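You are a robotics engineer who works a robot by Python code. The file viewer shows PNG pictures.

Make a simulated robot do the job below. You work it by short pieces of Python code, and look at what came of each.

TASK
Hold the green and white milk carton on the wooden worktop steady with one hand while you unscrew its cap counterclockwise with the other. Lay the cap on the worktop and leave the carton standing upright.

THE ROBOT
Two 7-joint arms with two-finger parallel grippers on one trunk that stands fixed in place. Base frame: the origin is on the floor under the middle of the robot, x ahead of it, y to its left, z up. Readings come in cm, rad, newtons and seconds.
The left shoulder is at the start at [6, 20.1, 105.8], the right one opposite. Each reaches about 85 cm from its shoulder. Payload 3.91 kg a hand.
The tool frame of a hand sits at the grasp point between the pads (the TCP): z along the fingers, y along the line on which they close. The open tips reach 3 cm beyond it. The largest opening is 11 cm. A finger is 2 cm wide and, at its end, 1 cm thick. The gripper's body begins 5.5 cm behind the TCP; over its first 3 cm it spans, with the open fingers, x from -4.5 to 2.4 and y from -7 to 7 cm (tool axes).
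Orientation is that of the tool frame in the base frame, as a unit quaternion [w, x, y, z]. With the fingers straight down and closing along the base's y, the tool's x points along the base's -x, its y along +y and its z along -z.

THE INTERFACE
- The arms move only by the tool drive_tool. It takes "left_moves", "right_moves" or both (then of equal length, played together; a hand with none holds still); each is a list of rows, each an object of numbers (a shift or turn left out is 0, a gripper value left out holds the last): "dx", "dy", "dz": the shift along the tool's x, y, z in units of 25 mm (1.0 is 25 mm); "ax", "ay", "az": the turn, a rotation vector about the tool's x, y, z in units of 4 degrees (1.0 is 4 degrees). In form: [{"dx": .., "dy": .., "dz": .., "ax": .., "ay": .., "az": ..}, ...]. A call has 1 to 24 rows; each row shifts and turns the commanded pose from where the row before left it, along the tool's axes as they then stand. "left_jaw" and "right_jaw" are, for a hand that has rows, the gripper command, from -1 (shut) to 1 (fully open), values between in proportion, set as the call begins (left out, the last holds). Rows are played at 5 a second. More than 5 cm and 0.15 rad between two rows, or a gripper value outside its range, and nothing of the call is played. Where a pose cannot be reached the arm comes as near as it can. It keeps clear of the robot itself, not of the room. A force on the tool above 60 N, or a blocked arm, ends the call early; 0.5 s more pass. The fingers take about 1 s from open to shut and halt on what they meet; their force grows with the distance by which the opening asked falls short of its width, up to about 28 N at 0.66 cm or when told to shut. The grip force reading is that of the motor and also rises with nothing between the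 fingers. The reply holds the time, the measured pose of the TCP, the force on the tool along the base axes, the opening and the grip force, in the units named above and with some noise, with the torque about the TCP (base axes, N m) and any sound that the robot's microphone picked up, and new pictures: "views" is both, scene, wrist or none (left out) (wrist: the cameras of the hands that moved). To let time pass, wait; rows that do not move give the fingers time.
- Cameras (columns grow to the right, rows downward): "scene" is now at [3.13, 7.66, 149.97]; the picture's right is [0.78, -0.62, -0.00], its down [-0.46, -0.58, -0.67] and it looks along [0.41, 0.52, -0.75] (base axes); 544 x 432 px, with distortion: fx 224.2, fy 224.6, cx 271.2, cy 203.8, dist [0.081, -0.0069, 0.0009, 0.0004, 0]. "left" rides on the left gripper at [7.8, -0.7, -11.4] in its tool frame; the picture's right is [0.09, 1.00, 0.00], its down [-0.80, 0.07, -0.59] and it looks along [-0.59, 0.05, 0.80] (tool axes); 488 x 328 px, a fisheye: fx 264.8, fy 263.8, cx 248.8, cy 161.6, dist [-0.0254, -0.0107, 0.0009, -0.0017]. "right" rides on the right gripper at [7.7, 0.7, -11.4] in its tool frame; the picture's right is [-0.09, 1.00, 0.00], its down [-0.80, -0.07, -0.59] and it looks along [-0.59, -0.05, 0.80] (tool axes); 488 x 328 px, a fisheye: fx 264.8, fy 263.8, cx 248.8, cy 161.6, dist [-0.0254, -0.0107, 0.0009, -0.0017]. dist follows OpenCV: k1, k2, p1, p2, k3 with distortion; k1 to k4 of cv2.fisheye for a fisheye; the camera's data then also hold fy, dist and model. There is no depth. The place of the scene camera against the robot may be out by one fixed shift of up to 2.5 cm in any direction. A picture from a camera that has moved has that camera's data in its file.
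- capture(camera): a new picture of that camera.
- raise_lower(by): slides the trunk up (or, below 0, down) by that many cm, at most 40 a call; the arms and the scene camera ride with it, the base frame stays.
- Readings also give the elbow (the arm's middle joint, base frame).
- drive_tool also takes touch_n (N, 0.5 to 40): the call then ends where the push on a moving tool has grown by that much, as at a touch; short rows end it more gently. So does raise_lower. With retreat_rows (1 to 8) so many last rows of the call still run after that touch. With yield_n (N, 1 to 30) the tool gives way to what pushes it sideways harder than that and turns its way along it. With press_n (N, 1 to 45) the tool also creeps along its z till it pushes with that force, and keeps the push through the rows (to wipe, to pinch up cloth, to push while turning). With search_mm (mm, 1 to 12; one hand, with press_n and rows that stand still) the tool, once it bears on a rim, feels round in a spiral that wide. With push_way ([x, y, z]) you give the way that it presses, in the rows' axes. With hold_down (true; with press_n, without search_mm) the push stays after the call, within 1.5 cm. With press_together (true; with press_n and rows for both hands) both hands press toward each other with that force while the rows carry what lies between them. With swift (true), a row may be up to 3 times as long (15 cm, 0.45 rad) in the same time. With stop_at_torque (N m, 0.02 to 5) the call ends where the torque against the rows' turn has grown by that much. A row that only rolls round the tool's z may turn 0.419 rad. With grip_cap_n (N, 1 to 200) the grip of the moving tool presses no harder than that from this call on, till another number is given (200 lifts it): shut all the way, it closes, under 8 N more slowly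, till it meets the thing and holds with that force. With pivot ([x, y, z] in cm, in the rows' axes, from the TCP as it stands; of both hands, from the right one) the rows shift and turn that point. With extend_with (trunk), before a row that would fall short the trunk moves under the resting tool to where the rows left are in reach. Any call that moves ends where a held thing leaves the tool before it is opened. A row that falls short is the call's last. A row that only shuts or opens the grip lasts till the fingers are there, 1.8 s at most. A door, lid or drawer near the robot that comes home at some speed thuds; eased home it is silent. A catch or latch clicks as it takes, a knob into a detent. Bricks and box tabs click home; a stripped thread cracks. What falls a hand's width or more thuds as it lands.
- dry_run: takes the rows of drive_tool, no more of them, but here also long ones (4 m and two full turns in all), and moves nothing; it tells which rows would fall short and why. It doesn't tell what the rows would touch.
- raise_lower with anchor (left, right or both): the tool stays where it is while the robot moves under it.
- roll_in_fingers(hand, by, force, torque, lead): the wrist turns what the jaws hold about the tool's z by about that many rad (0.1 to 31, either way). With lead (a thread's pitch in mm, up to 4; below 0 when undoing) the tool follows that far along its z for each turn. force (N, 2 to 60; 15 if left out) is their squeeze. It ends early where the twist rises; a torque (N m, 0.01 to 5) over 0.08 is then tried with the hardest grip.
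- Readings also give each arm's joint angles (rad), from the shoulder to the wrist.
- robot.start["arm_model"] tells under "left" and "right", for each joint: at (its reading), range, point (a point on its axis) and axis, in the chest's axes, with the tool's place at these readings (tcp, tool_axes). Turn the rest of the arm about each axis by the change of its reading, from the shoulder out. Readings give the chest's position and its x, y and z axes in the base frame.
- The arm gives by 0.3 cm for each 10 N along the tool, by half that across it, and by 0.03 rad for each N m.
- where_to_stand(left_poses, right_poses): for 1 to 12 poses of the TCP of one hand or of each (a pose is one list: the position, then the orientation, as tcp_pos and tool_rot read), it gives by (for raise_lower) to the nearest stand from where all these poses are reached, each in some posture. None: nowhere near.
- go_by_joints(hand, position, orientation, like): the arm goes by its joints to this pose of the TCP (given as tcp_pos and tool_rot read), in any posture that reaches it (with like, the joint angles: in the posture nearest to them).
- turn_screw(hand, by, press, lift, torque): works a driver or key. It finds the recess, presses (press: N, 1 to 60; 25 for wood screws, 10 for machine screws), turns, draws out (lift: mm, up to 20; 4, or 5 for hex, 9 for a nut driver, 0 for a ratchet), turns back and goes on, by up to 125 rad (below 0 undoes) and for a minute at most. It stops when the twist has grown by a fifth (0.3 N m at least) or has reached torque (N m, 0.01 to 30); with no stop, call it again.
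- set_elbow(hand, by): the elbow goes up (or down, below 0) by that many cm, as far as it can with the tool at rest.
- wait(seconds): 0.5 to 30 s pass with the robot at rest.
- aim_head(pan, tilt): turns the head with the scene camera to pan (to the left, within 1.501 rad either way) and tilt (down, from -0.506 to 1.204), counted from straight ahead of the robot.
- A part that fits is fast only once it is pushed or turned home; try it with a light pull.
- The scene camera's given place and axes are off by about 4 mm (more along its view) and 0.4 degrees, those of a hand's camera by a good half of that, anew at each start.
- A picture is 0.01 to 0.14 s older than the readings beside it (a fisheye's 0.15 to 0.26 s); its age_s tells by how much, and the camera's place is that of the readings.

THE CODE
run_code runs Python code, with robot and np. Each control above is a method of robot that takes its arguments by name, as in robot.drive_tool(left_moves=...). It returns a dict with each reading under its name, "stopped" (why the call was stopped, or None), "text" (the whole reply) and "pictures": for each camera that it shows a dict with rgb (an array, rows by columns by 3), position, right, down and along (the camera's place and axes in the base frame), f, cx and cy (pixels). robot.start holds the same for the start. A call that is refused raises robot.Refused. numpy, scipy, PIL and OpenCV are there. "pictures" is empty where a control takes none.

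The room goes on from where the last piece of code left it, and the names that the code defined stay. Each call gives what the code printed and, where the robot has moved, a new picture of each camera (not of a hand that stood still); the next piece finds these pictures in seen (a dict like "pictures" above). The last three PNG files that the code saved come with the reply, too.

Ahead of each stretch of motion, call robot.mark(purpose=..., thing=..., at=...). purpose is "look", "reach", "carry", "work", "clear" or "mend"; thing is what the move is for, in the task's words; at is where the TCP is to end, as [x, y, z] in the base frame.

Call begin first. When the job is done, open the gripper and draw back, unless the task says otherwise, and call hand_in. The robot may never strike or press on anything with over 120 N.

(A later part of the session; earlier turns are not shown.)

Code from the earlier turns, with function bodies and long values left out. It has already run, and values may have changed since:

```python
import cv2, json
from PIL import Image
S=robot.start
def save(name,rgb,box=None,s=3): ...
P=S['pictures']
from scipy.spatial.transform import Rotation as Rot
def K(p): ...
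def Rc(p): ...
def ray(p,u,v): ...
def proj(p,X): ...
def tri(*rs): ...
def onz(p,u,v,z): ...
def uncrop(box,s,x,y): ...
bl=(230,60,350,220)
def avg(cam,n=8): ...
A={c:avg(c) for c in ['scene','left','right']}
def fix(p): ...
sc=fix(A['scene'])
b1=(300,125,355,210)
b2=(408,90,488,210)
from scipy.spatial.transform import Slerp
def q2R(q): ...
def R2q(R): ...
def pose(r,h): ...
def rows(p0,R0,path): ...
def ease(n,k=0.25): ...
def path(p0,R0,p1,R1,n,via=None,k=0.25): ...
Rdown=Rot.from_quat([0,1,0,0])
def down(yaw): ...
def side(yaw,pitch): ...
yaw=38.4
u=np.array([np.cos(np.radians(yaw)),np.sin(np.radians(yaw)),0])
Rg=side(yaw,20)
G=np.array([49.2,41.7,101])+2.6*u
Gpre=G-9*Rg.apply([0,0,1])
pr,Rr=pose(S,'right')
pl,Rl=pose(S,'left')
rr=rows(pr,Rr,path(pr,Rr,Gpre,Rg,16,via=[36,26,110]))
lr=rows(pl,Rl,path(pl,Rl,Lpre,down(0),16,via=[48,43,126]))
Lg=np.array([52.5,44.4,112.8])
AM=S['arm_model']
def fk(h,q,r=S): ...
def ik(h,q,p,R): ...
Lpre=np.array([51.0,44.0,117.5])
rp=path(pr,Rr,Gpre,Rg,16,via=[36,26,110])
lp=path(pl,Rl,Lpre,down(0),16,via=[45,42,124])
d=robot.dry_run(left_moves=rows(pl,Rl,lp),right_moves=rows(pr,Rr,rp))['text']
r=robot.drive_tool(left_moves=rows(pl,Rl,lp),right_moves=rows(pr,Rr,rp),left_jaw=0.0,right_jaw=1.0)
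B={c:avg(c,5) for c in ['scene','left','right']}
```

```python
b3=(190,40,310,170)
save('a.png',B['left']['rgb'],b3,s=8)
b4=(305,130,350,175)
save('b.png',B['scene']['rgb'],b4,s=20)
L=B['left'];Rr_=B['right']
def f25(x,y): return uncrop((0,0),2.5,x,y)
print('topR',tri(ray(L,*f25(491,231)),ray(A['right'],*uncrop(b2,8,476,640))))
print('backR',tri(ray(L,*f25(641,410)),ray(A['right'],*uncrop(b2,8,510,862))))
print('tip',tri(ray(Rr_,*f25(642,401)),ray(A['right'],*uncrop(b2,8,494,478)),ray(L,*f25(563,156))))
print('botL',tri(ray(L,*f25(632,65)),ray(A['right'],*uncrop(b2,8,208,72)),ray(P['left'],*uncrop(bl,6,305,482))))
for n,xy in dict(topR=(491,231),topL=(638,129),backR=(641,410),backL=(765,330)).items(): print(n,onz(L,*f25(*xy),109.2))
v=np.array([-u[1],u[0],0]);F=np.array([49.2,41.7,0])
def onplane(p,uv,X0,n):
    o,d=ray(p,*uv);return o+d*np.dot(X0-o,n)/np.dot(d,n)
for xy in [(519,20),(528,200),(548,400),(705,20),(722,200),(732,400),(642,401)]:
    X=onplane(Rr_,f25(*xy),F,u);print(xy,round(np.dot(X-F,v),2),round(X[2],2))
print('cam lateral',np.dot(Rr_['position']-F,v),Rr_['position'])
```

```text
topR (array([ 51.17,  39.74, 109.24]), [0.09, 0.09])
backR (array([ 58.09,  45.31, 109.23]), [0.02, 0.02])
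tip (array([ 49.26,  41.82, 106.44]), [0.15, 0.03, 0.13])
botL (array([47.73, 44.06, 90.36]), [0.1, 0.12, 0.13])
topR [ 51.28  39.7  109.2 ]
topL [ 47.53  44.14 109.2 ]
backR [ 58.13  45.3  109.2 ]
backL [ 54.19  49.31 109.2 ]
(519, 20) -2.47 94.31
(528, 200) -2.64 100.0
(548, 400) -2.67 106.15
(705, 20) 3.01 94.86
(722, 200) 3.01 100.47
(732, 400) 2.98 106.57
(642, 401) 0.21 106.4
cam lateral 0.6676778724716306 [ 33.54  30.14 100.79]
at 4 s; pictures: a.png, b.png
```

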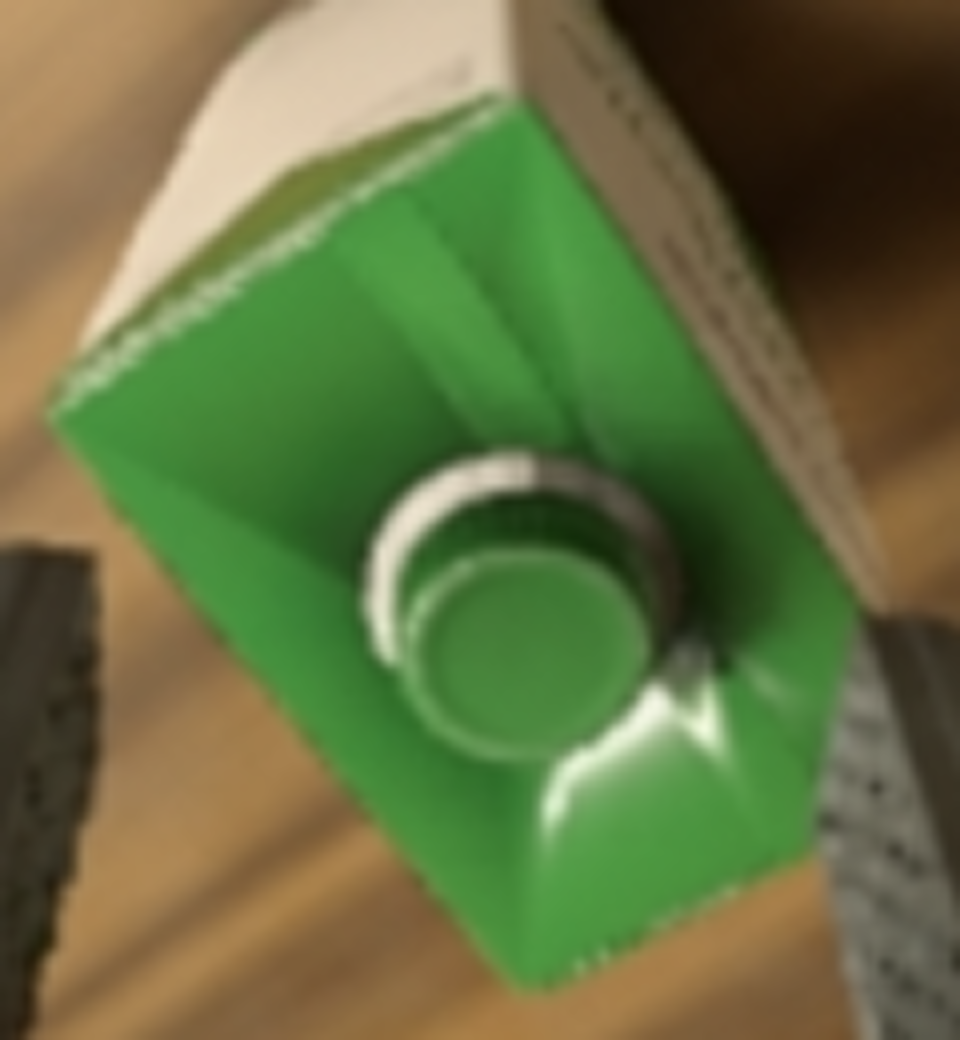

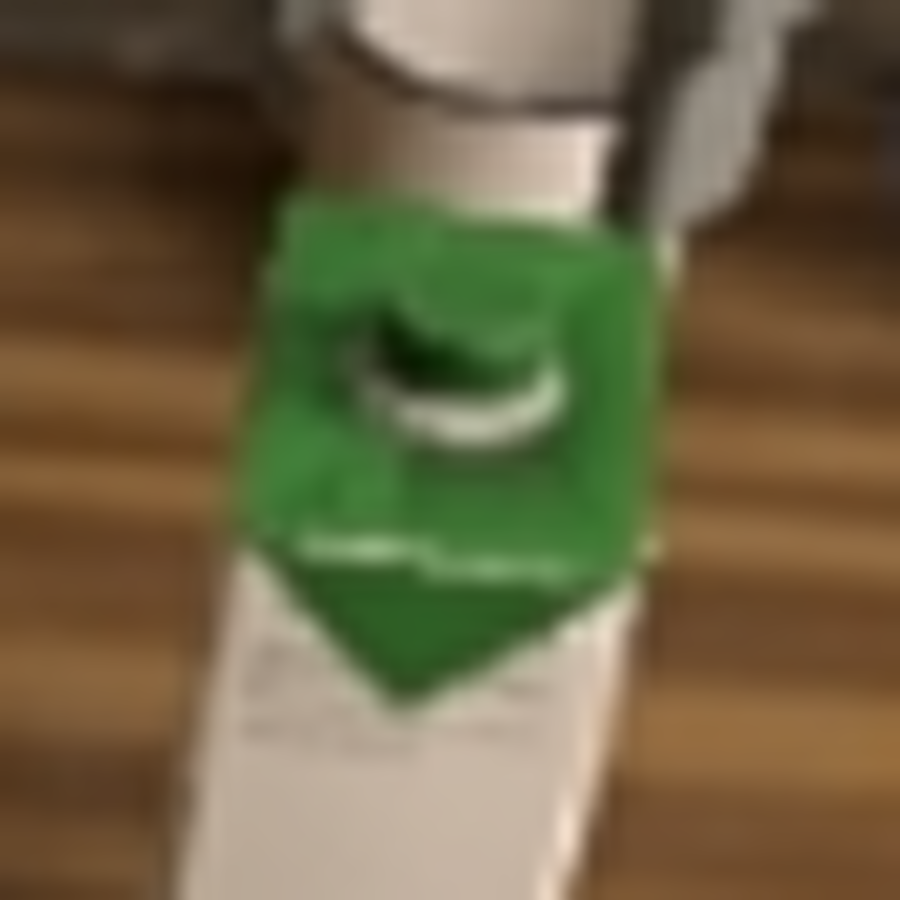

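```python
for z in (110.4,110.8,111.2,111.6): print(z,onz(L,*uncrop(b3,8,526,652),z),np.linalg.norm(onz(L,*uncrop(b3,8,400,652),z)-onz(L,*uncrop(b3,8,652,652),z)))
for z in (109.2,109.6): print(z,onz(L,*uncrop(b3,8,522,590),z),np.linalg.norm(onz(L,*uncrop(b3,8,364,595),z)-onz(L,*uncrop(b3,8,681,585),z)))
yaw=39.5;u=np.array([np.cos(np.radians(yaw)),np.sin(np.radians(yaw)),0]);v=np.array([-u[1],u[0],0])
Rg=side(yaw,20);G=np.array([49.33,41.95,101])+2.6*u
def now():
    return robot.capture(camera='scene')
r0=now();print(r0['text'])
if 'right_tcp_pos' not in r0: r0=r
pr,Rr=pose(r0,'right')
robot.mark(purpose='reach',thing='milk carton',at=[float(x) for x in G])
r=robot.drive_tool(right_moves=rows(pr,Rr,path(pr,Rr,G,Rg,6)),right_jaw=0.55)
print(r['text'],G,R2q(Rg))
p,R=pose(r,'right');print('lat',np.dot(p-G,v))
```

```text
110.4 [ 52.96  44.68 110.4 ] 2.5214479966876153
110.8 [ 52.75  44.65 110.8 ] 2.460772236514386
111.2 [ 52.54  44.63 111.2 ] 2.420020661068823
111.6 [ 52.33  44.6  111.6 ] 2.360275407659031
109.2 [ 52.86  44.65 109.2 ] 3.317981313991987
109.6 [ 52.66  44.62 109.6 ] 3.257192042235156
taken
clock: 6.1
left_tcp_pos: [50.83, 43.91, 117.82]
left_tool_rot: [0.001, 0.0, 1.0, -0.001]
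left_wrist_force: [-0.4, 0.3, 0.4]
left_wrist_torque: [-0.02, 0.01, -0.01]
left_opening: 5.52
left_grasp_force: 0.0
left_joint angles: [0.497, 0.529, 0.555, 0.787, -0.641, 1.824, -0.195]
left_elbow: [21.28, 37.89, 130.38]
right_tcp_pos: [51.4, 43.56, 100.8]
right_tool_rot: [0.542, -0.275, 0.77, 0.194]
right_wrist_force: [-0.9, -0.1, 0.2]
right_wrist_torque: [-0.02, 0.0, 0.0]
right_opening: 8.52
right_grasp_force: 0.1
right_joint angles: [-1.262, 1.524, -0.653, 0.829, -1.037, 0.127, 1.614]
right_elbow: [16.02, 9.61, 118.32]
right joints allow a turn about the tool's z of: [2.967, -4.712]
trunk travel left (down, up): [-50.2, 8.8]
chest position: [0.13, 0.19, 105.75]
chest axes: [[1.0, 0.0, -0.0018], [0.0, 1.0, -0.0022], [0.0018, 0.0022, 1.0]]
head pan, tilt: [0.899, 0.84] [ 51.33622392  43.60380337 101.        ] [0.5398363848098269, -0.2768051703518521, 0.7709662569330235, 0.19382106689578968]
lat -0.07436633672074158
at 6 s; pictures: scene, right
```

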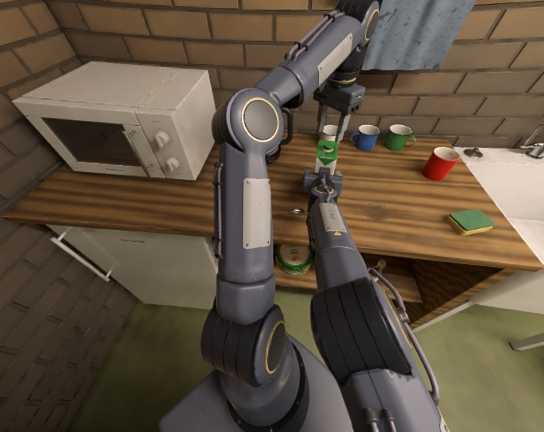

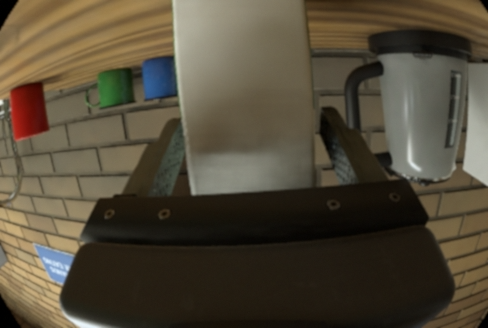

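```python
r=robot.drive_tool(right_moves=[{}],right_jaw=-1,grip_cap_n=16)
print(r['text'])
C={c:avg(c,5) for c in ['left']}
L=C['left'];save('a.png',L['rgb'],b3,s=8);save('b.png',L['rgb'],s=2.5)
```

```text
clock: 8.2
left_tcp_pos: [50.87, 43.91, 117.81]
left_tool_rot: [0.001, 0.0, 1.0, -0.001]
left_wrist_force: [0.4, -0.5, -0.1]
left_mean force: [0.13, 0.14, 0.06]
left_wrist_torque: [0.0, -0.01, 0.01]
left_opening: 5.52
left_grasp_force: 0.1
left_joint angles: [0.497, 0.529, 0.555, 0.787, -0.641, 1.824, -0.195]
left_elbow: [21.28, 37.89, 130.38]
right_tcp_pos: [51.48, 43.49, 100.82]
right_tool_rot: [0.541, -0.276, 0.771, 0.193]
right_wrist_force: [1.1, -0.1, -0.3]
right_mean force: [0.19, -0.15, 0.27]
right_wrist_torque: [0.09, -0.06, -0.08]
right_opening: 6.03
right_grasp_force: 14.0
right_joint angles: [-1.258, 1.518, -0.642, 0.833, -1.038, 0.127, 1.606]
right_elbow: [16.43, 9.18, 118.6]
right joints allow a turn about the tool's z of: [2.967, -4.712]
trunk travel left (down, up): [-50.2, 8.8]
chest position: [0.12, 0.15, 105.74]
chest axes: [[1.0, -0.0001, -0.002], [0.0001, 1.0, -0.0021], [0.002, 0.0021, 1.0]]
head pan, tilt: [0.899, 0.84]
at 8 s; pictures: scene, right, a.png, b.png
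```

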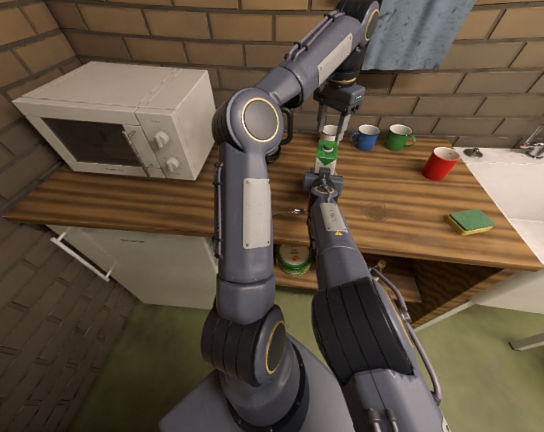

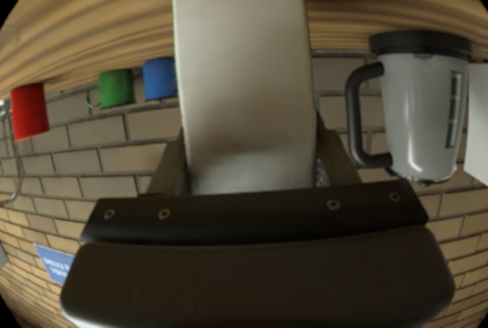

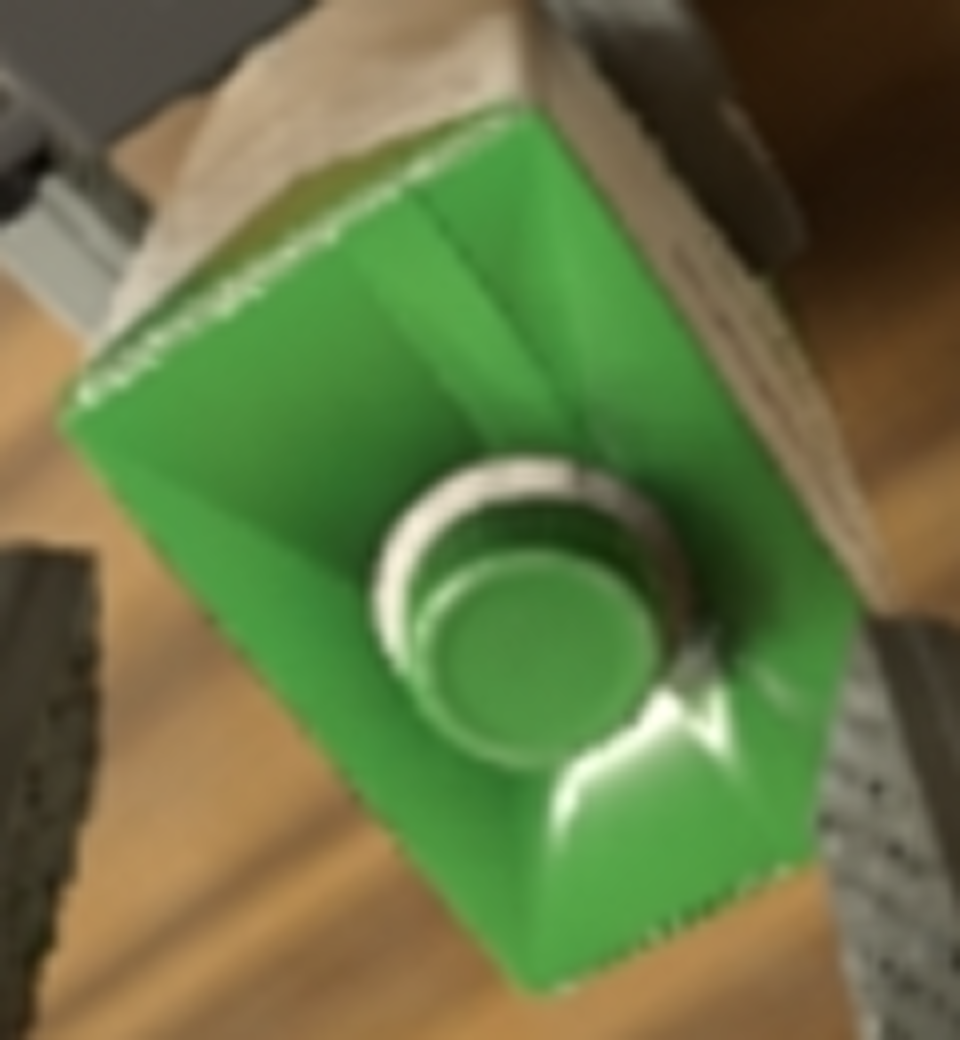

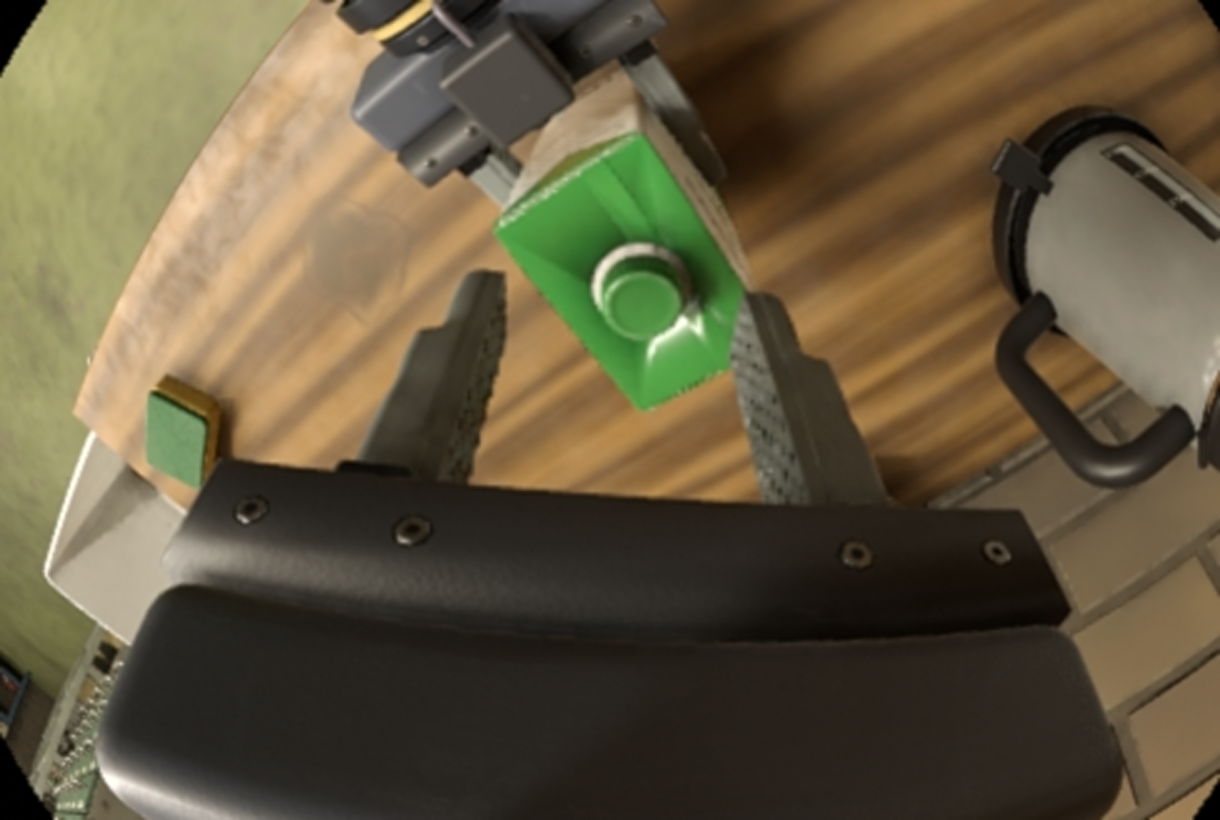

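```python
pl,Rl=pose(r,'left')
print(onz(L,*uncrop(b3,8,535,657),110.7),onz(L,*uncrop(b3,8,532,596),109.25))
b5=(170,90,330,170)
im=cv2.resize(L['rgb'][90:170,170:330],None,fx=8,fy=8,interpolation=cv2.INTER_CUBIC)
for sx in (-1,1):
  for y in (-3.76,-2.76,2.76,3.76):
    for z in (3,):
        uv=proj(L,pl+Rl.apply([sx,y,z]))[0]
        cv2.circle(im,(int((uv[0]-170+.5)*8),int((uv[1]-90+.5)*8)),4,(255,0,0) if sx>0 else (0,255,255),-1)
Image.fromarray(im).save('a.png')
```

```text
[ 52.87  44.71 110.7 ] [ 52.91  44.72 109.25]
at 8 s; pictures: a.png
```

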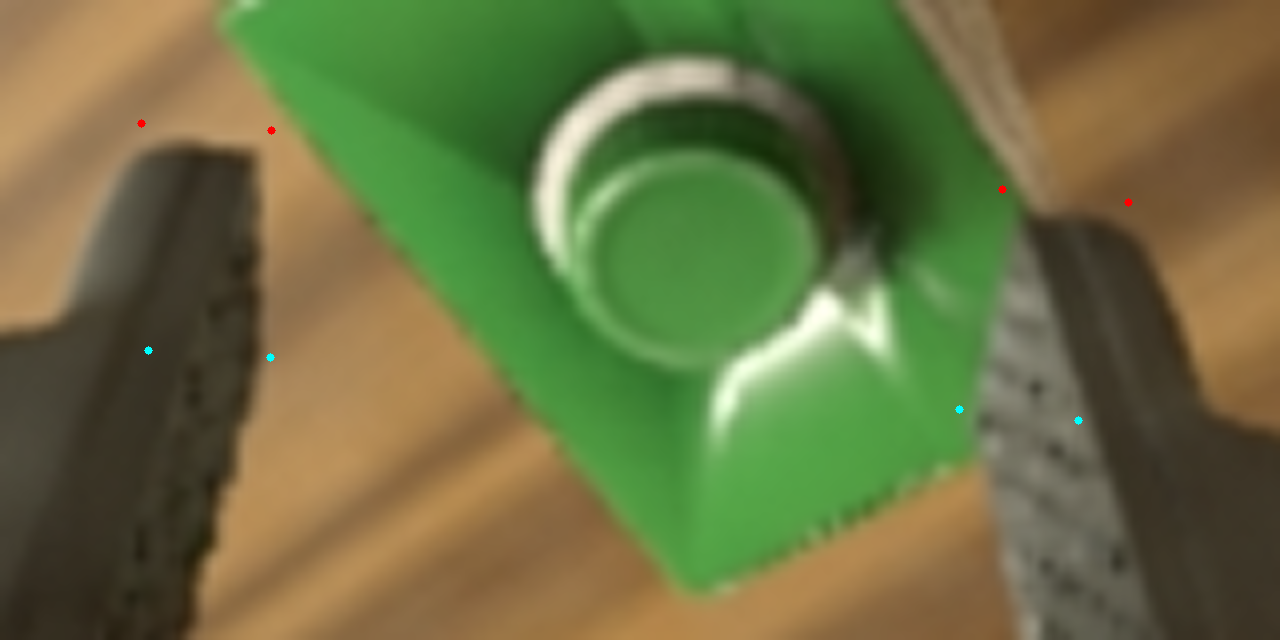

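```python
Lg=np.array([52.8,44.7,112.75])
n=20
lp=[]
for t in np.arange(1,n+1)/n:
    a=min(1,t*1.6);a=a*(2-a)
    lp.append((np.r_[pl[:2]+(Lg[:2]-pl[:2])*a,pl[2]+(Lg[2]-pl[2])*t],down(-155*t)))
lr=rows(pl,Rl,lp)
d=robot.dry_run(left_moves=lr)['text'];print(d);assert 'every row' in d
robot.mark(purpose='reach',thing='cap',at=[float(x) for x in Lg])
r=robot.drive_tool(left_moves=lr,left_jaw=-0.25)
print(r['text'],R2q(down(-155)))
L2=avg('left',5);b6=(170,80,330,200);save('a.png',L2['rgb'],b6,s=7)
```

```text
every row is in reach
clock: 12.5
left_tcp_pos: [53.07, 44.65, 112.96]
left_tool_rot: [0.0, 0.976, 0.216, 0.001]
left_wrist_force: [0.5, -0.1, -0.1]
left_wrist_torque: [-0.01, 0.03, 0.05]
left_opening: 4.1
left_grasp_force: 0.0
left_joint angles: [0.654, 0.663, 0.894, 0.826, -0.881, 1.798, -2.815]
left_elbow: [22.31, 40.9, 126.59]
right_tcp_pos: [51.46, 43.5, 100.83]
right_tool_rot: [0.54, -0.276, 0.772, 0.193]
right_wrist_force: [1.3, -1.5, -0.3]
right_wrist_torque: [0.0, -0.02, -0.09]
right_opening: 6.03
right_grasp_force: 14.3
right_joint angles: [-1.248, 1.51, -0.611, 0.831, -1.103, 0.143, 1.639]
right_elbow: [16.94, 9.23, 118.8]
left joints allow a turn about the tool's z of: [0.175, -6.109]
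trunk travel left (down, up): [-50.2, 8.8]
chest position: [0.12, 0.16, 105.72]
chest axes: [[1.0, 0.0, -0.002], [0.0, 1.0, -0.0021], [0.002, 0.0021, 1.0]]
head pan, tilt: [0.899, 0.84] [0.0, 0.9762960071199334, 0.2164396139381029, 0.0]
at 13 s; pictures: scene, left, a.png
```

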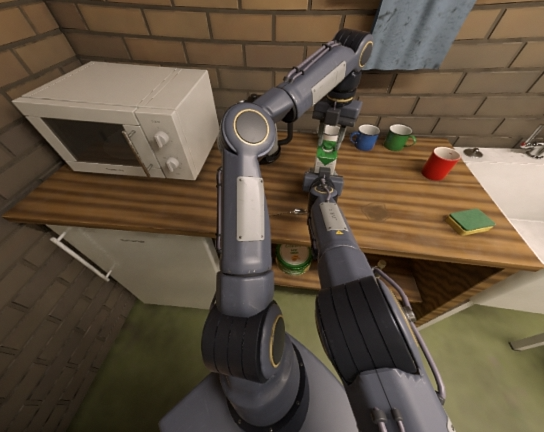

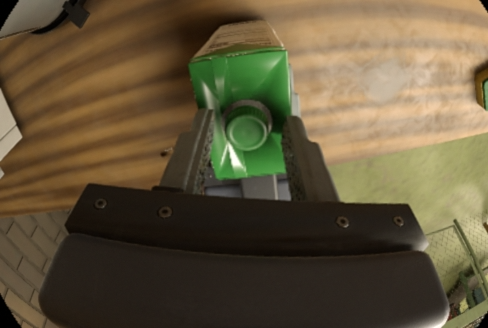

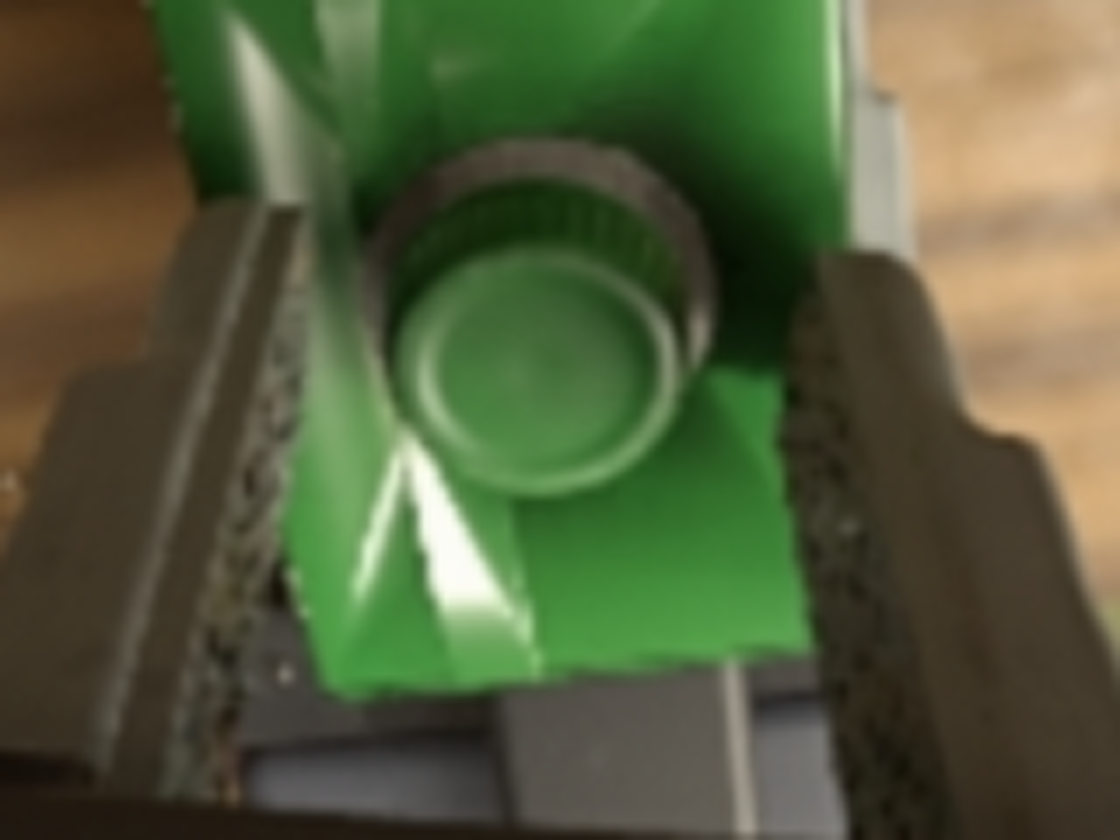

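```python
print('cap top',tri(ray(L,*uncrop(b3,8,535,657)),ray(L2,*uncrop(b6,7,538,370))))
print('collar',tri(ray(L,*uncrop(b3,8,532,596)),ray(L2,*uncrop(b6,7,541,293))))
print('topL',tri(ray(L,*uncrop(b3,8,528,103)),ray(L2,*uncrop(b6,7,326,701))))
pl,Rl=pose(r,'left');print(L2['position'],pl+Rl.apply([7.8,-.7,-11.4]))
for xy in [(305,203),(818,250)]:
    o,d=ray(L2,*uncrop(b6,7,*xy));o=Rl.inv().apply(o-pl);d=Rl.inv().apply(d)
    for z in (2.6,3): print(o+d*(z-o[2])/d[2])
for z in (110.5,110.7,110.9): print(z,onz(L2,*uncrop(b6,7,538,370),z),np.linalg.norm(onz(L2,*uncrop(b6,7,393,370),z)-onz(L2,*uncrop(b6,7,684,370),z)))
sc2=avg('scene',6);save('a.png',sc2['rgb'],(300,115,360,175),s=15)
```

```text
cap top (array([ 52.79,  44.79, 110.77]), [0.09, 0.09])
collar (array([ 52.81,  44.79, 109.38]), [0.09, 0.09])
topL (array([ 47.53,  44.3 , 109.47]), [0.17, 0.17])
[ 59.64  48.72 124.4 ] [ 59.82395328  48.57095687 124.37491184]
[ 1.04762524 -2.39178937  2.6       ]
[ 0.85801078 -2.43397161  3.        ]
[0.9785312  1.94334516 2.6       ]
[0.78694619 2.02479974 3.        ]
110.5 [ 52.63  44.8  110.5 ] 2.521626459252042
110.7 [ 52.73  44.86 110.7 ] 2.4856588663772823
110.9 [ 52.83  44.92 110.9 ] 2.4546486510293066
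at 13 s; pictures: a.png
```

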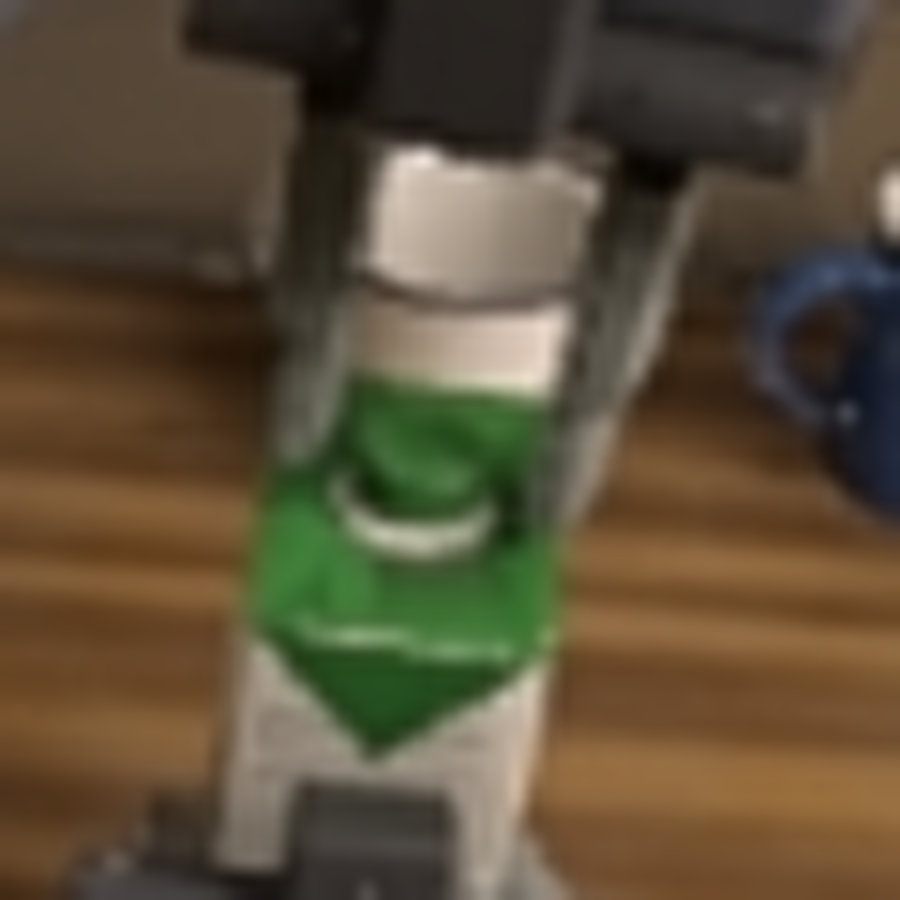

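```python
Lg=np.array([52.82,44.77,112.65])
r=robot.drive_tool(left_moves=rows(pl,Rl,[(Lg,down(-155))]*3),left_jaw=-1)
print(r['text'])
L3=avg('left',4);save('a.png',L3['rgb'],b6,s=7)
```

```text
clock: 13.2
left_tcp_pos: [52.76, 44.71, 112.5]
left_tool_rot: [0.001, 0.976, 0.216, 0.0]
left_wrist_force: [-0.7, -1.6, -0.6]
left_mean force: [-0.21, -0.83, -0.17]
left_wrist_torque: [0.0, 0.01, -0.02]
left_opening: 2.66
left_grasp_force: 27.7
left_joint angles: [0.672, 0.656, 0.897, 0.85, -0.871, 1.784, -2.812]
left_elbow: [22.29, 41.34, 126.64]
right_tcp_pos: [51.45, 43.52, 100.83]
right_tool_rot: [0.54, -0.278, 0.77, 0.193]
right_wrist_force: [0.9, -0.2, 0.5]
right_mean force: [0.82, -0.29, 0.43]
right_wrist_torque: [-0.08, -0.1, 0.03]
right_opening: 6.03
right_grasp_force: 13.5
right_joint angles: [-1.246, 1.51, -0.607, 0.831, -1.103, 0.143, 1.634]
right_elbow: [16.94, 9.23, 118.8]
left joints allow a turn about the tool's z of: [0.175, -6.109]
trunk travel left (down, up): [-50.2, 8.8]
chest position: [0.13, 0.15, 105.71]
chest axes: [[1.0, -0.0001, -0.002], [0.0001, 1.0, -0.0021], [0.002, 0.0021, 1.0]]
head pan, tilt: [0.899, 0.84]
at 13 s; pictures: scene, left, a.png
```

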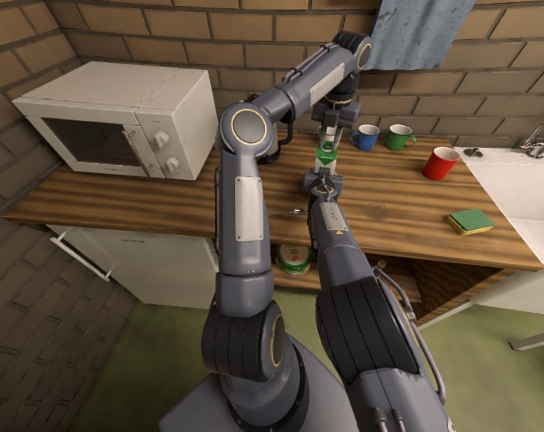

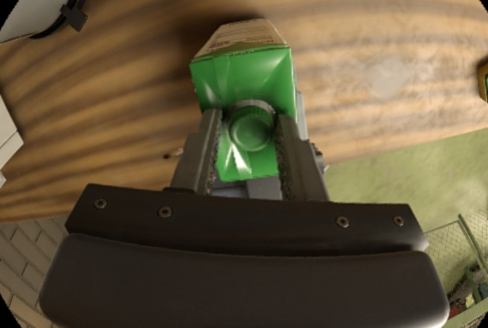

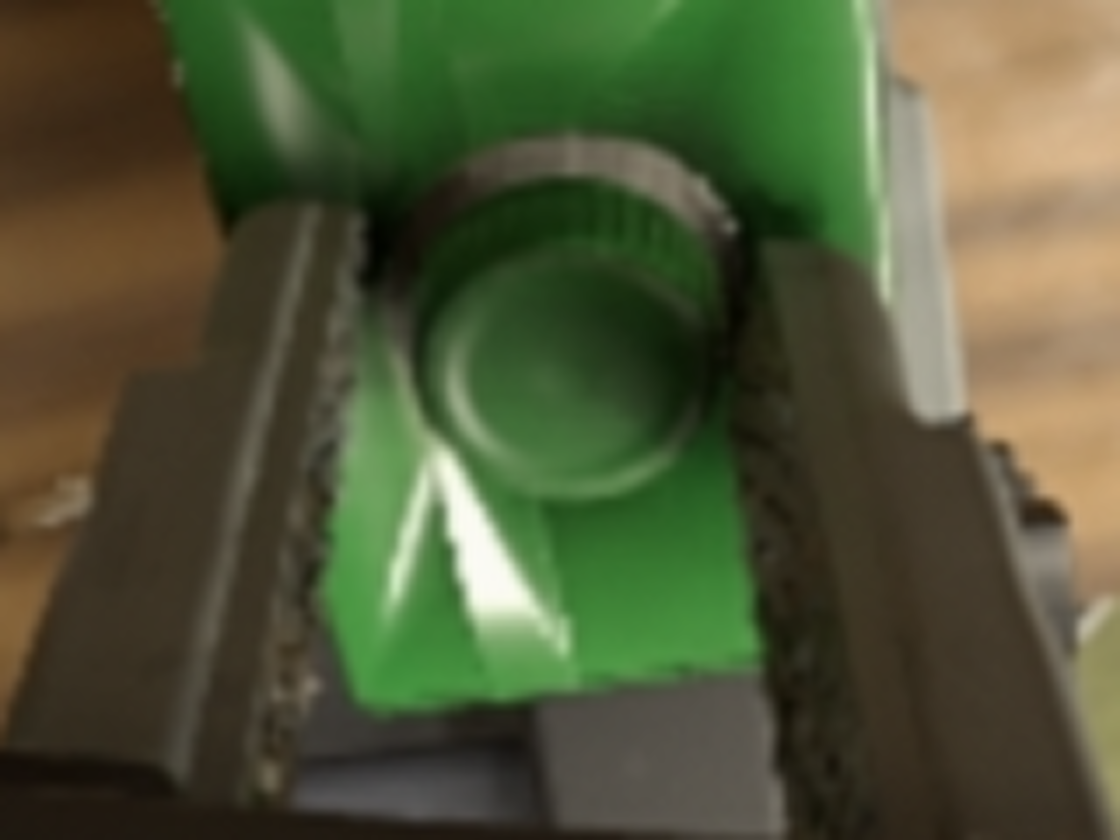

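```python
def turn(degs,pitch=0.3): return [dict(az=-a/4,dz=-pitch*a/360/2.5) for a in degs]
robot.mark(purpose='work',thing='cap',at=[52.8,44.75,112.85])
r=robot.drive_tool(left_moves=turn([3,5,7,8,8,8,8,8]),stop_at_torque=1.3)
print(r['text'])
save('a.png',avg('left',3)['rgb'],b6,s=7)
```

```text
clock: 15.2
left_tcp_pos: [52.81, 44.75, 112.6]
left_tool_rot: [0.002, 0.765, 0.644, -0.002]
left_wrist_force: [1.4, -3.3, 2.3]
left_wrist_torque: [-0.07, -0.07, -0.03]
left_opening: 2.62
left_grasp_force: 28.2
left_joint angles: [0.611, 0.623, 0.733, 0.843, -0.763, 1.749, -1.887]
left_elbow: [22.05, 40.15, 127.53]
right_tcp_pos: [51.32, 43.67, 100.72]
right_tool_rot: [0.54, -0.279, 0.771, 0.193]
right_wrist_force: [-0.2, 3.3, 0.7]
right_wrist_torque: [-0.1, -0.09, 0.01]
right_opening: 6.03
right_grasp_force: 13.8
right_joint angles: [-1.246, 1.511, -0.607, 0.829, -1.105, 0.143, 1.634]
right_elbow: [16.94, 9.23, 118.8]
left joints allow a turn about the tool's z of: [1.222, -5.061]
trunk travel left (down, up): [-50.2, 8.8]
chest position: [0.12, 0.14, 105.71]
chest axes: [[1.0, 0.0, -0.002], [0.0, 1.0, -0.002], [0.002, 0.002, 1.0]]
head pan, tilt: [0.899, 0.84]
at 15 s; pictures: scene, left, a.png
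```

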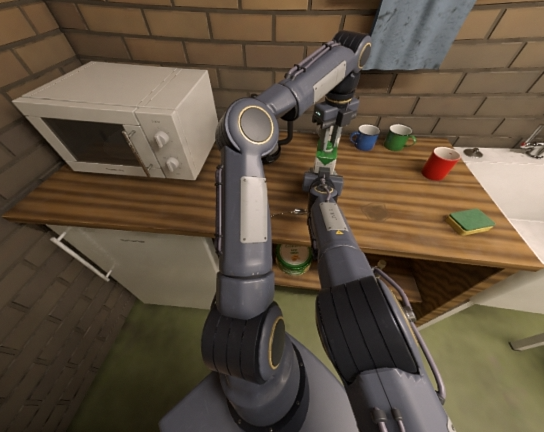

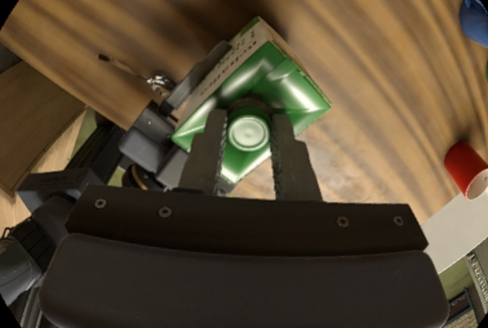

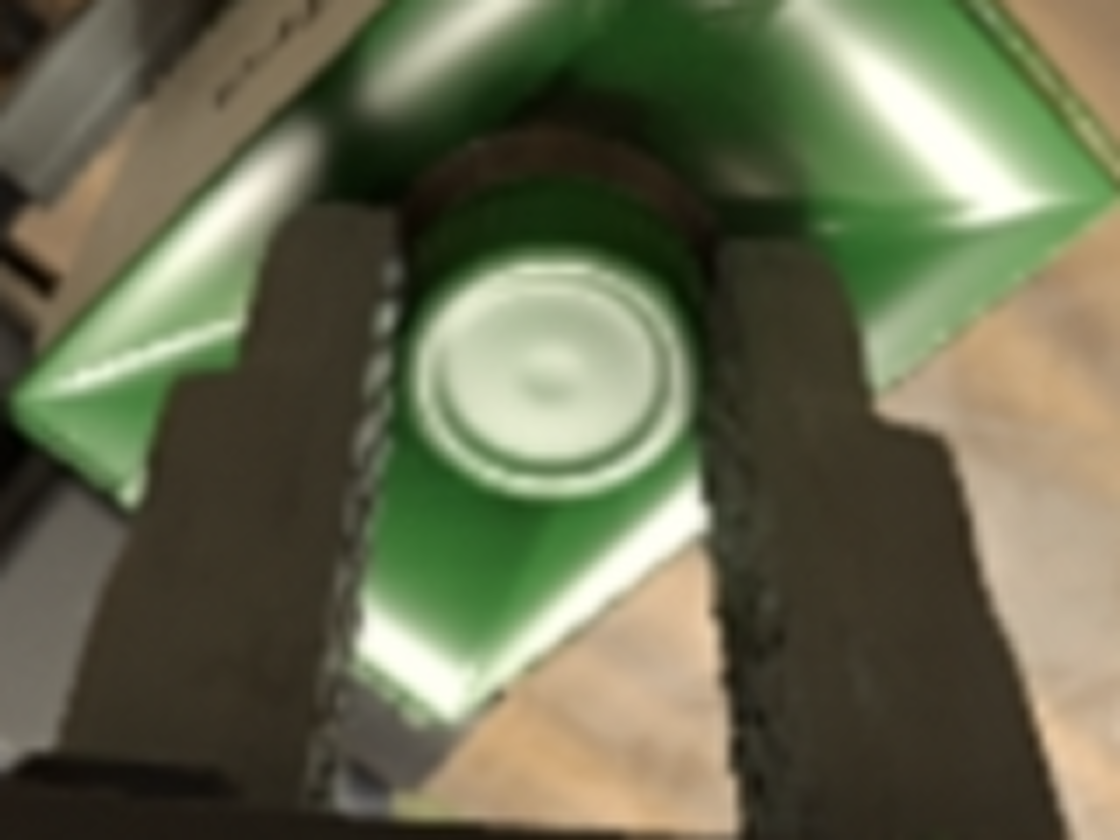

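```python
degs=[8]+[12]*22+[8]
try:
    r=robot.drive_tool(left_moves=turn(degs),stop_at_torque=1.0)
except robot.Refused as e:
    print('refused',e)
print(r['text'])
save('a.png',avg('left',3)['rgb'],b6,s=7)
```

```text
clock: 20.4
left_tcp_pos: [52.63, 44.58, 112.85]
left_tool_rot: [0.001, 1.0, 0.002, 0.002]
left_wrist_force: [1.4, -0.1, 3.1]
left_wrist_torque: [0.03, 0.01, 0.01]
left_opening: 2.62
left_grasp_force: 27.5
left_joint angles: [0.286, 0.548, 0.007, 0.845, -0.34, 1.641, 2.822]
left_elbow: [22.89, 34.79, 131.31]
right_tcp_pos: [51.34, 43.64, 100.71]
right_tool_rot: [0.541, -0.277, 0.77, 0.194]
right_wrist_force: [1.1, 0.6, 0.5]
right_wrist_torque: [0.03, -0.04, 0.03]
right_opening: 6.03
right_grasp_force: 14.4
right_joint angles: [-1.25, 1.515, -0.616, 0.831, -1.103, 0.14, 1.644]
right_elbow: [16.85, 9.23, 118.66]
left joints allow a turn about the tool's z of: [6.109, -0.175]
trunk travel left (down, up): [-50.2, 8.8]
chest position: [0.14, 0.21, 105.87]
chest axes: [[1.0, 0.0, -0.0019], [0.0, 1.0, -0.0019], [0.0019, 0.0019, 1.0]]
head pan, tilt: [0.899, 0.84]
at 20 s; pictures: scene, left, a.png
```

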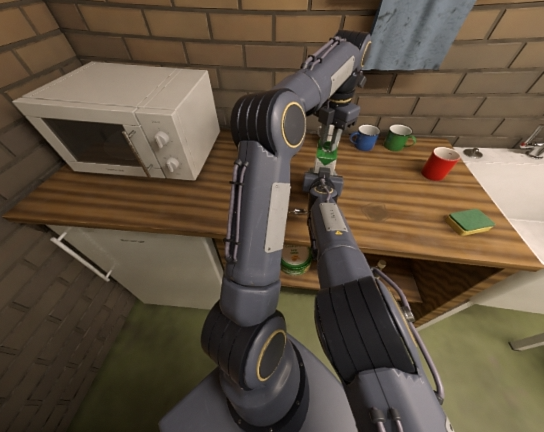

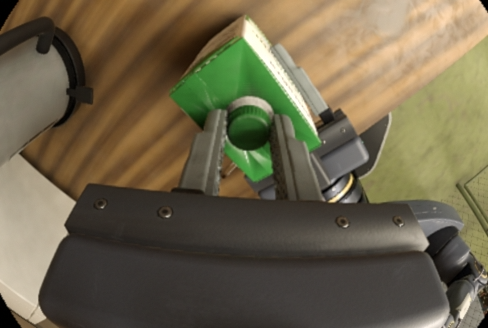

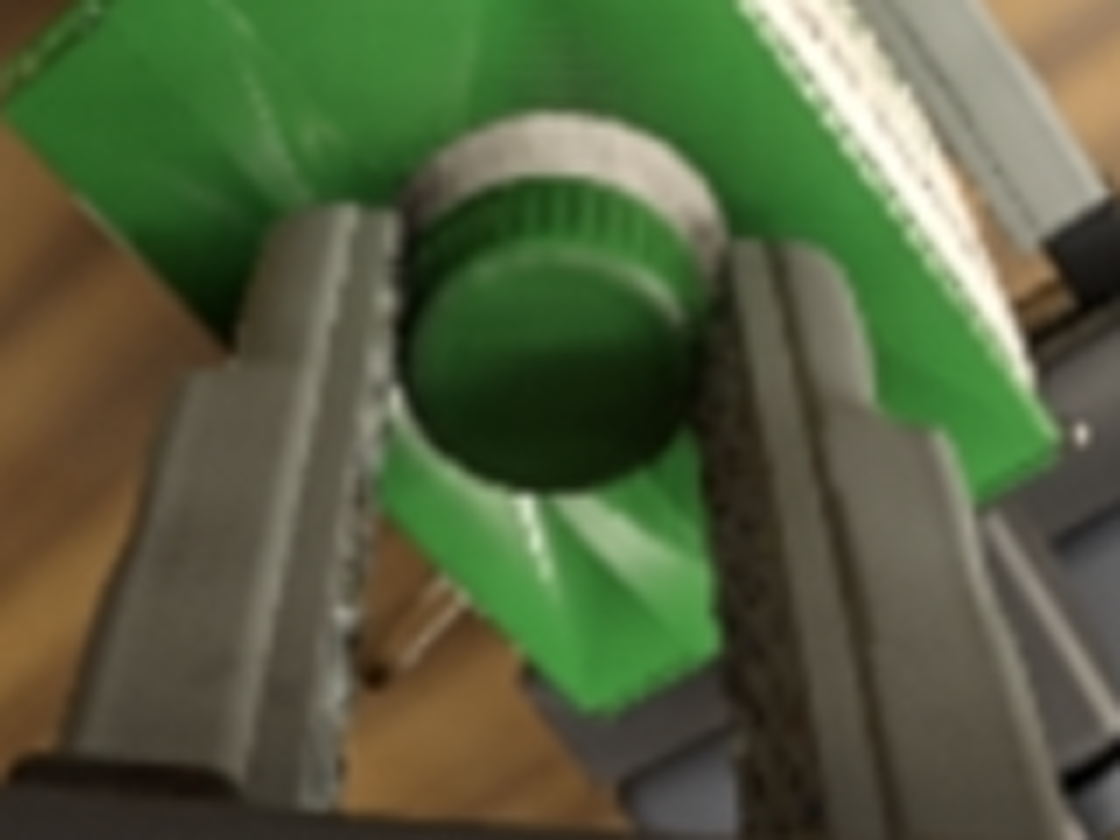

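```python
robot.mark(purpose='work',thing='cap',at=[52.7,44.6,114.4])
r=robot.drive_tool(left_moves=[dict(dz=-x/2.5) for x in (0.1,0.1,0.1,0.12,0.15,0.2,0.3,0.45)],touch_n=7)
print(r['text'])
save('a.png',avg('left',3)['rgb'],b6,s=7)
```

```text
clock: 22.4
left_tcp_pos: [52.71, 44.7, 114.27]
left_tool_rot: [0.001, 1.0, -0.001, 0.0]
left_wrist_force: [-0.1, 0.7, -0.1]
left_wrist_torque: [0.01, 0.0, 0.03]
left_opening: 2.62
left_grasp_force: 28.0
left_joint angles: [0.272, 0.555, 0.005, 0.787, -0.342, 1.693, 2.812]
left_elbow: [23.26, 34.45, 130.99]
right_tcp_pos: [51.35, 43.63, 100.71]
right_tool_rot: [0.54, -0.276, 0.771, 0.193]
right_wrist_force: [-1.1, -1.1, -0.2]
right_wrist_torque: [0.06, 0.0, 0.03]
right_opening: 6.03
right_grasp_force: 14.1
right_joint angles: [-1.25, 1.513, -0.616, 0.831, -1.101, 0.138, 1.646]
right_elbow: [16.57, 9.4, 118.62]
left joints allow a turn about the tool's z of: [5.934, -0.175]
trunk travel left (down, up): [-50.2, 8.8]
chest position: [0.15, 0.22, 105.87]
chest axes: [[1.0, 0.0, -0.002], [0.0, 1.0, -0.0021], [0.002, 0.0021, 1.0]]
head pan, tilt: [0.899, 0.84]
at 22 s; pictures: scene, left, a.png
```

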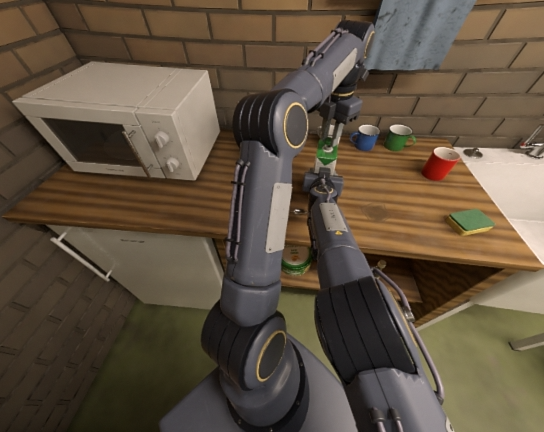

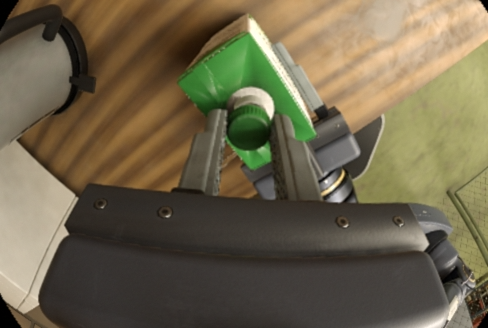

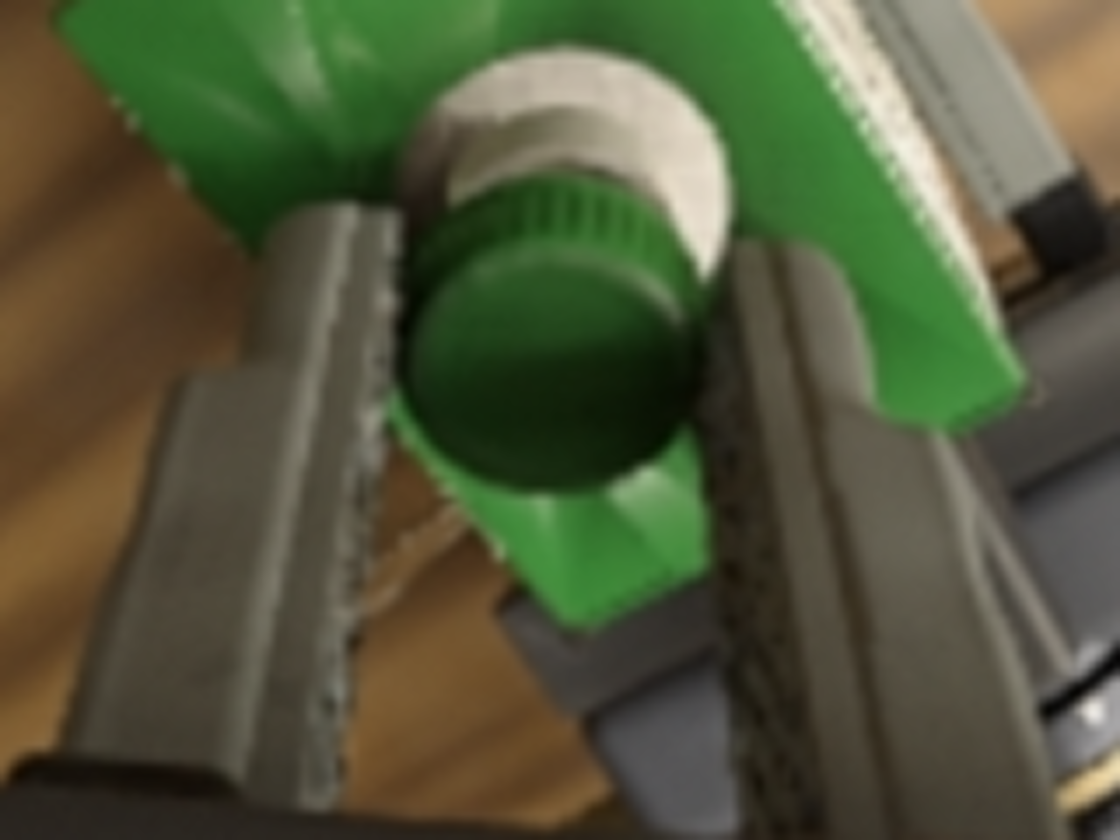

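```python
Lc=seen['left']
for n,xy,z in [('tab',(90,97),92),('kbase1',(76,75),91),('kbase2',(70,110),91),('kbase3',(52,128),91),('handle',(72,25),108),('ktop',(5,160),110)]: print(n,onz(Lc,*xy,z))
for n,xy in [('kb',(1030,345)),('kb2',(962,388)),('kb3',(1080,362))]: print(n,onz(A['left'],*f25(*xy),90.7))
pl,Rl=pose(r,'left')
D=np.array([38.0,57.0,95.2])
lp=path(pl,Rl,D,down(180),16,via=[38.3,56.8,120])
lr=rows(pl,Rl,lp);print(robot.dry_run(left_moves=lr+[dict(dz=1)])['text'],max(np.linalg.norm([x['dx'],x['dy'],x['dz']]) for x in lr)*2.5)
q=r['left_joint angles']
for p,R in lp:
    q,e=ik('left',q,p,R);print(p.round(1),round(np.dot(p-G,v),1),fk('left',q)[2][3].round(0),q.round(2))
im=A['left']['rgb'].copy()
for rad in (1.3,8,11):
    c=np.array([[D[0]+rad*np.cos(a),D[1]+rad*np.sin(a),90.7] for a in np.linspace(0,6.28,40)])
    cv2.polylines(im,[proj(A['left'],c).round().astype(np.int32)],True,(0,255,255),1)
save('a.png',im,s=2.5)
```

```text
tab [45.95 68.95 92.  ]
kbase1 [49.48 71.83 91.  ]
kbase2 [43.21 74.64 91.  ]
kbase3 [39.51 80.52 91.  ]
handle [ 59.12  58.89 108.  ]
ktop [ 46.72  71.73 110.  ]
kb [43.29 75.89 90.7 ]
kb2 [48.96 69.87 90.7 ]
kb3 [44.3  83.66 90.7 ]
every row is in reach 2.7822420743556355
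[ 51.9  45.4 114.6] 1.0 [ 23.  35. 131.] [ 0.29  0.55  0.    0.78 -0.34  1.7   2.79]
[ 50.7  46.4 114.9] 2.5 [ 22.  35. 131.] [ 0.31  0.52  0.    0.81 -0.33  1.7   2.76]
[ 49.3  47.6 115.2] 4.4 [ 21.  35. 132.] [ 0.34  0.48 -0.    0.83 -0.33  1.69  2.73]
[ 47.6  49.  115.3] 6.6 [ 20.  36. 132.] [ 0.38  0.45 -0.01  0.87 -0.32  1.68  2.69]
[ 45.9  50.4 115.1] 8.7 [ 18.  36. 133.] [ 0.42  0.41 -0.01  0.91 -0.31  1.66  2.65]
[ 44.4  51.7 114.6] 10.7 [ 17.  36. 133.] [ 0.46  0.39 -0.02  0.95 -0.3   1.63  2.62]
[ 43.   52.8 113.6] 12.4 [ 17.  36. 133.] [ 0.5   0.36 -0.03  1.   -0.29  1.6   2.58]
[ 41.8  53.8 112.4] 13.9 [ 16.  37. 134.] [ 0.54  0.35 -0.03  1.05 -0.28  1.55  2.55]
[ 40.8  54.7 110.7] 15.3 [ 15.  37. 134.] [ 0.57  0.34 -0.04  1.11 -0.27  1.5   2.52]
[ 39.9  55.4 108.8] 16.4 [ 15.  37. 134.] [ 0.6   0.33 -0.05  1.16 -0.26  1.44  2.5 ]
[ 39.2  56.  106.5] 17.3 [ 15.  37. 133.] [ 0.63  0.34 -0.06  1.22 -0.25  1.37  2.48]
[ 38.7  56.5 103.8] 18.0 [ 15.  38. 133.] [ 0.66  0.35 -0.07  1.27 -0.25  1.29  2.47]
[ 38.3  56.8 101. ] 18.4 [ 16.  38. 132.] [ 0.68  0.38 -0.07  1.32 -0.24  1.21  2.46]
[38.1 56.9 98.6] 18.7 [ 16.  39. 132.] [ 0.7   0.4  -0.08  1.36 -0.24  1.15  2.45]
[38.  57.  96.6] 18.8 [ 17.  39. 131.] [ 0.71  0.43 -0.08  1.38 -0.24  1.1   2.45]
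[38.  57.  95.2] 18.8 [ 17.  40. 131.] [ 0.72  0.45 -0.08  1.39 -0.24  1.06  2.45]
at 22 s; pictures: scene, a.png
```

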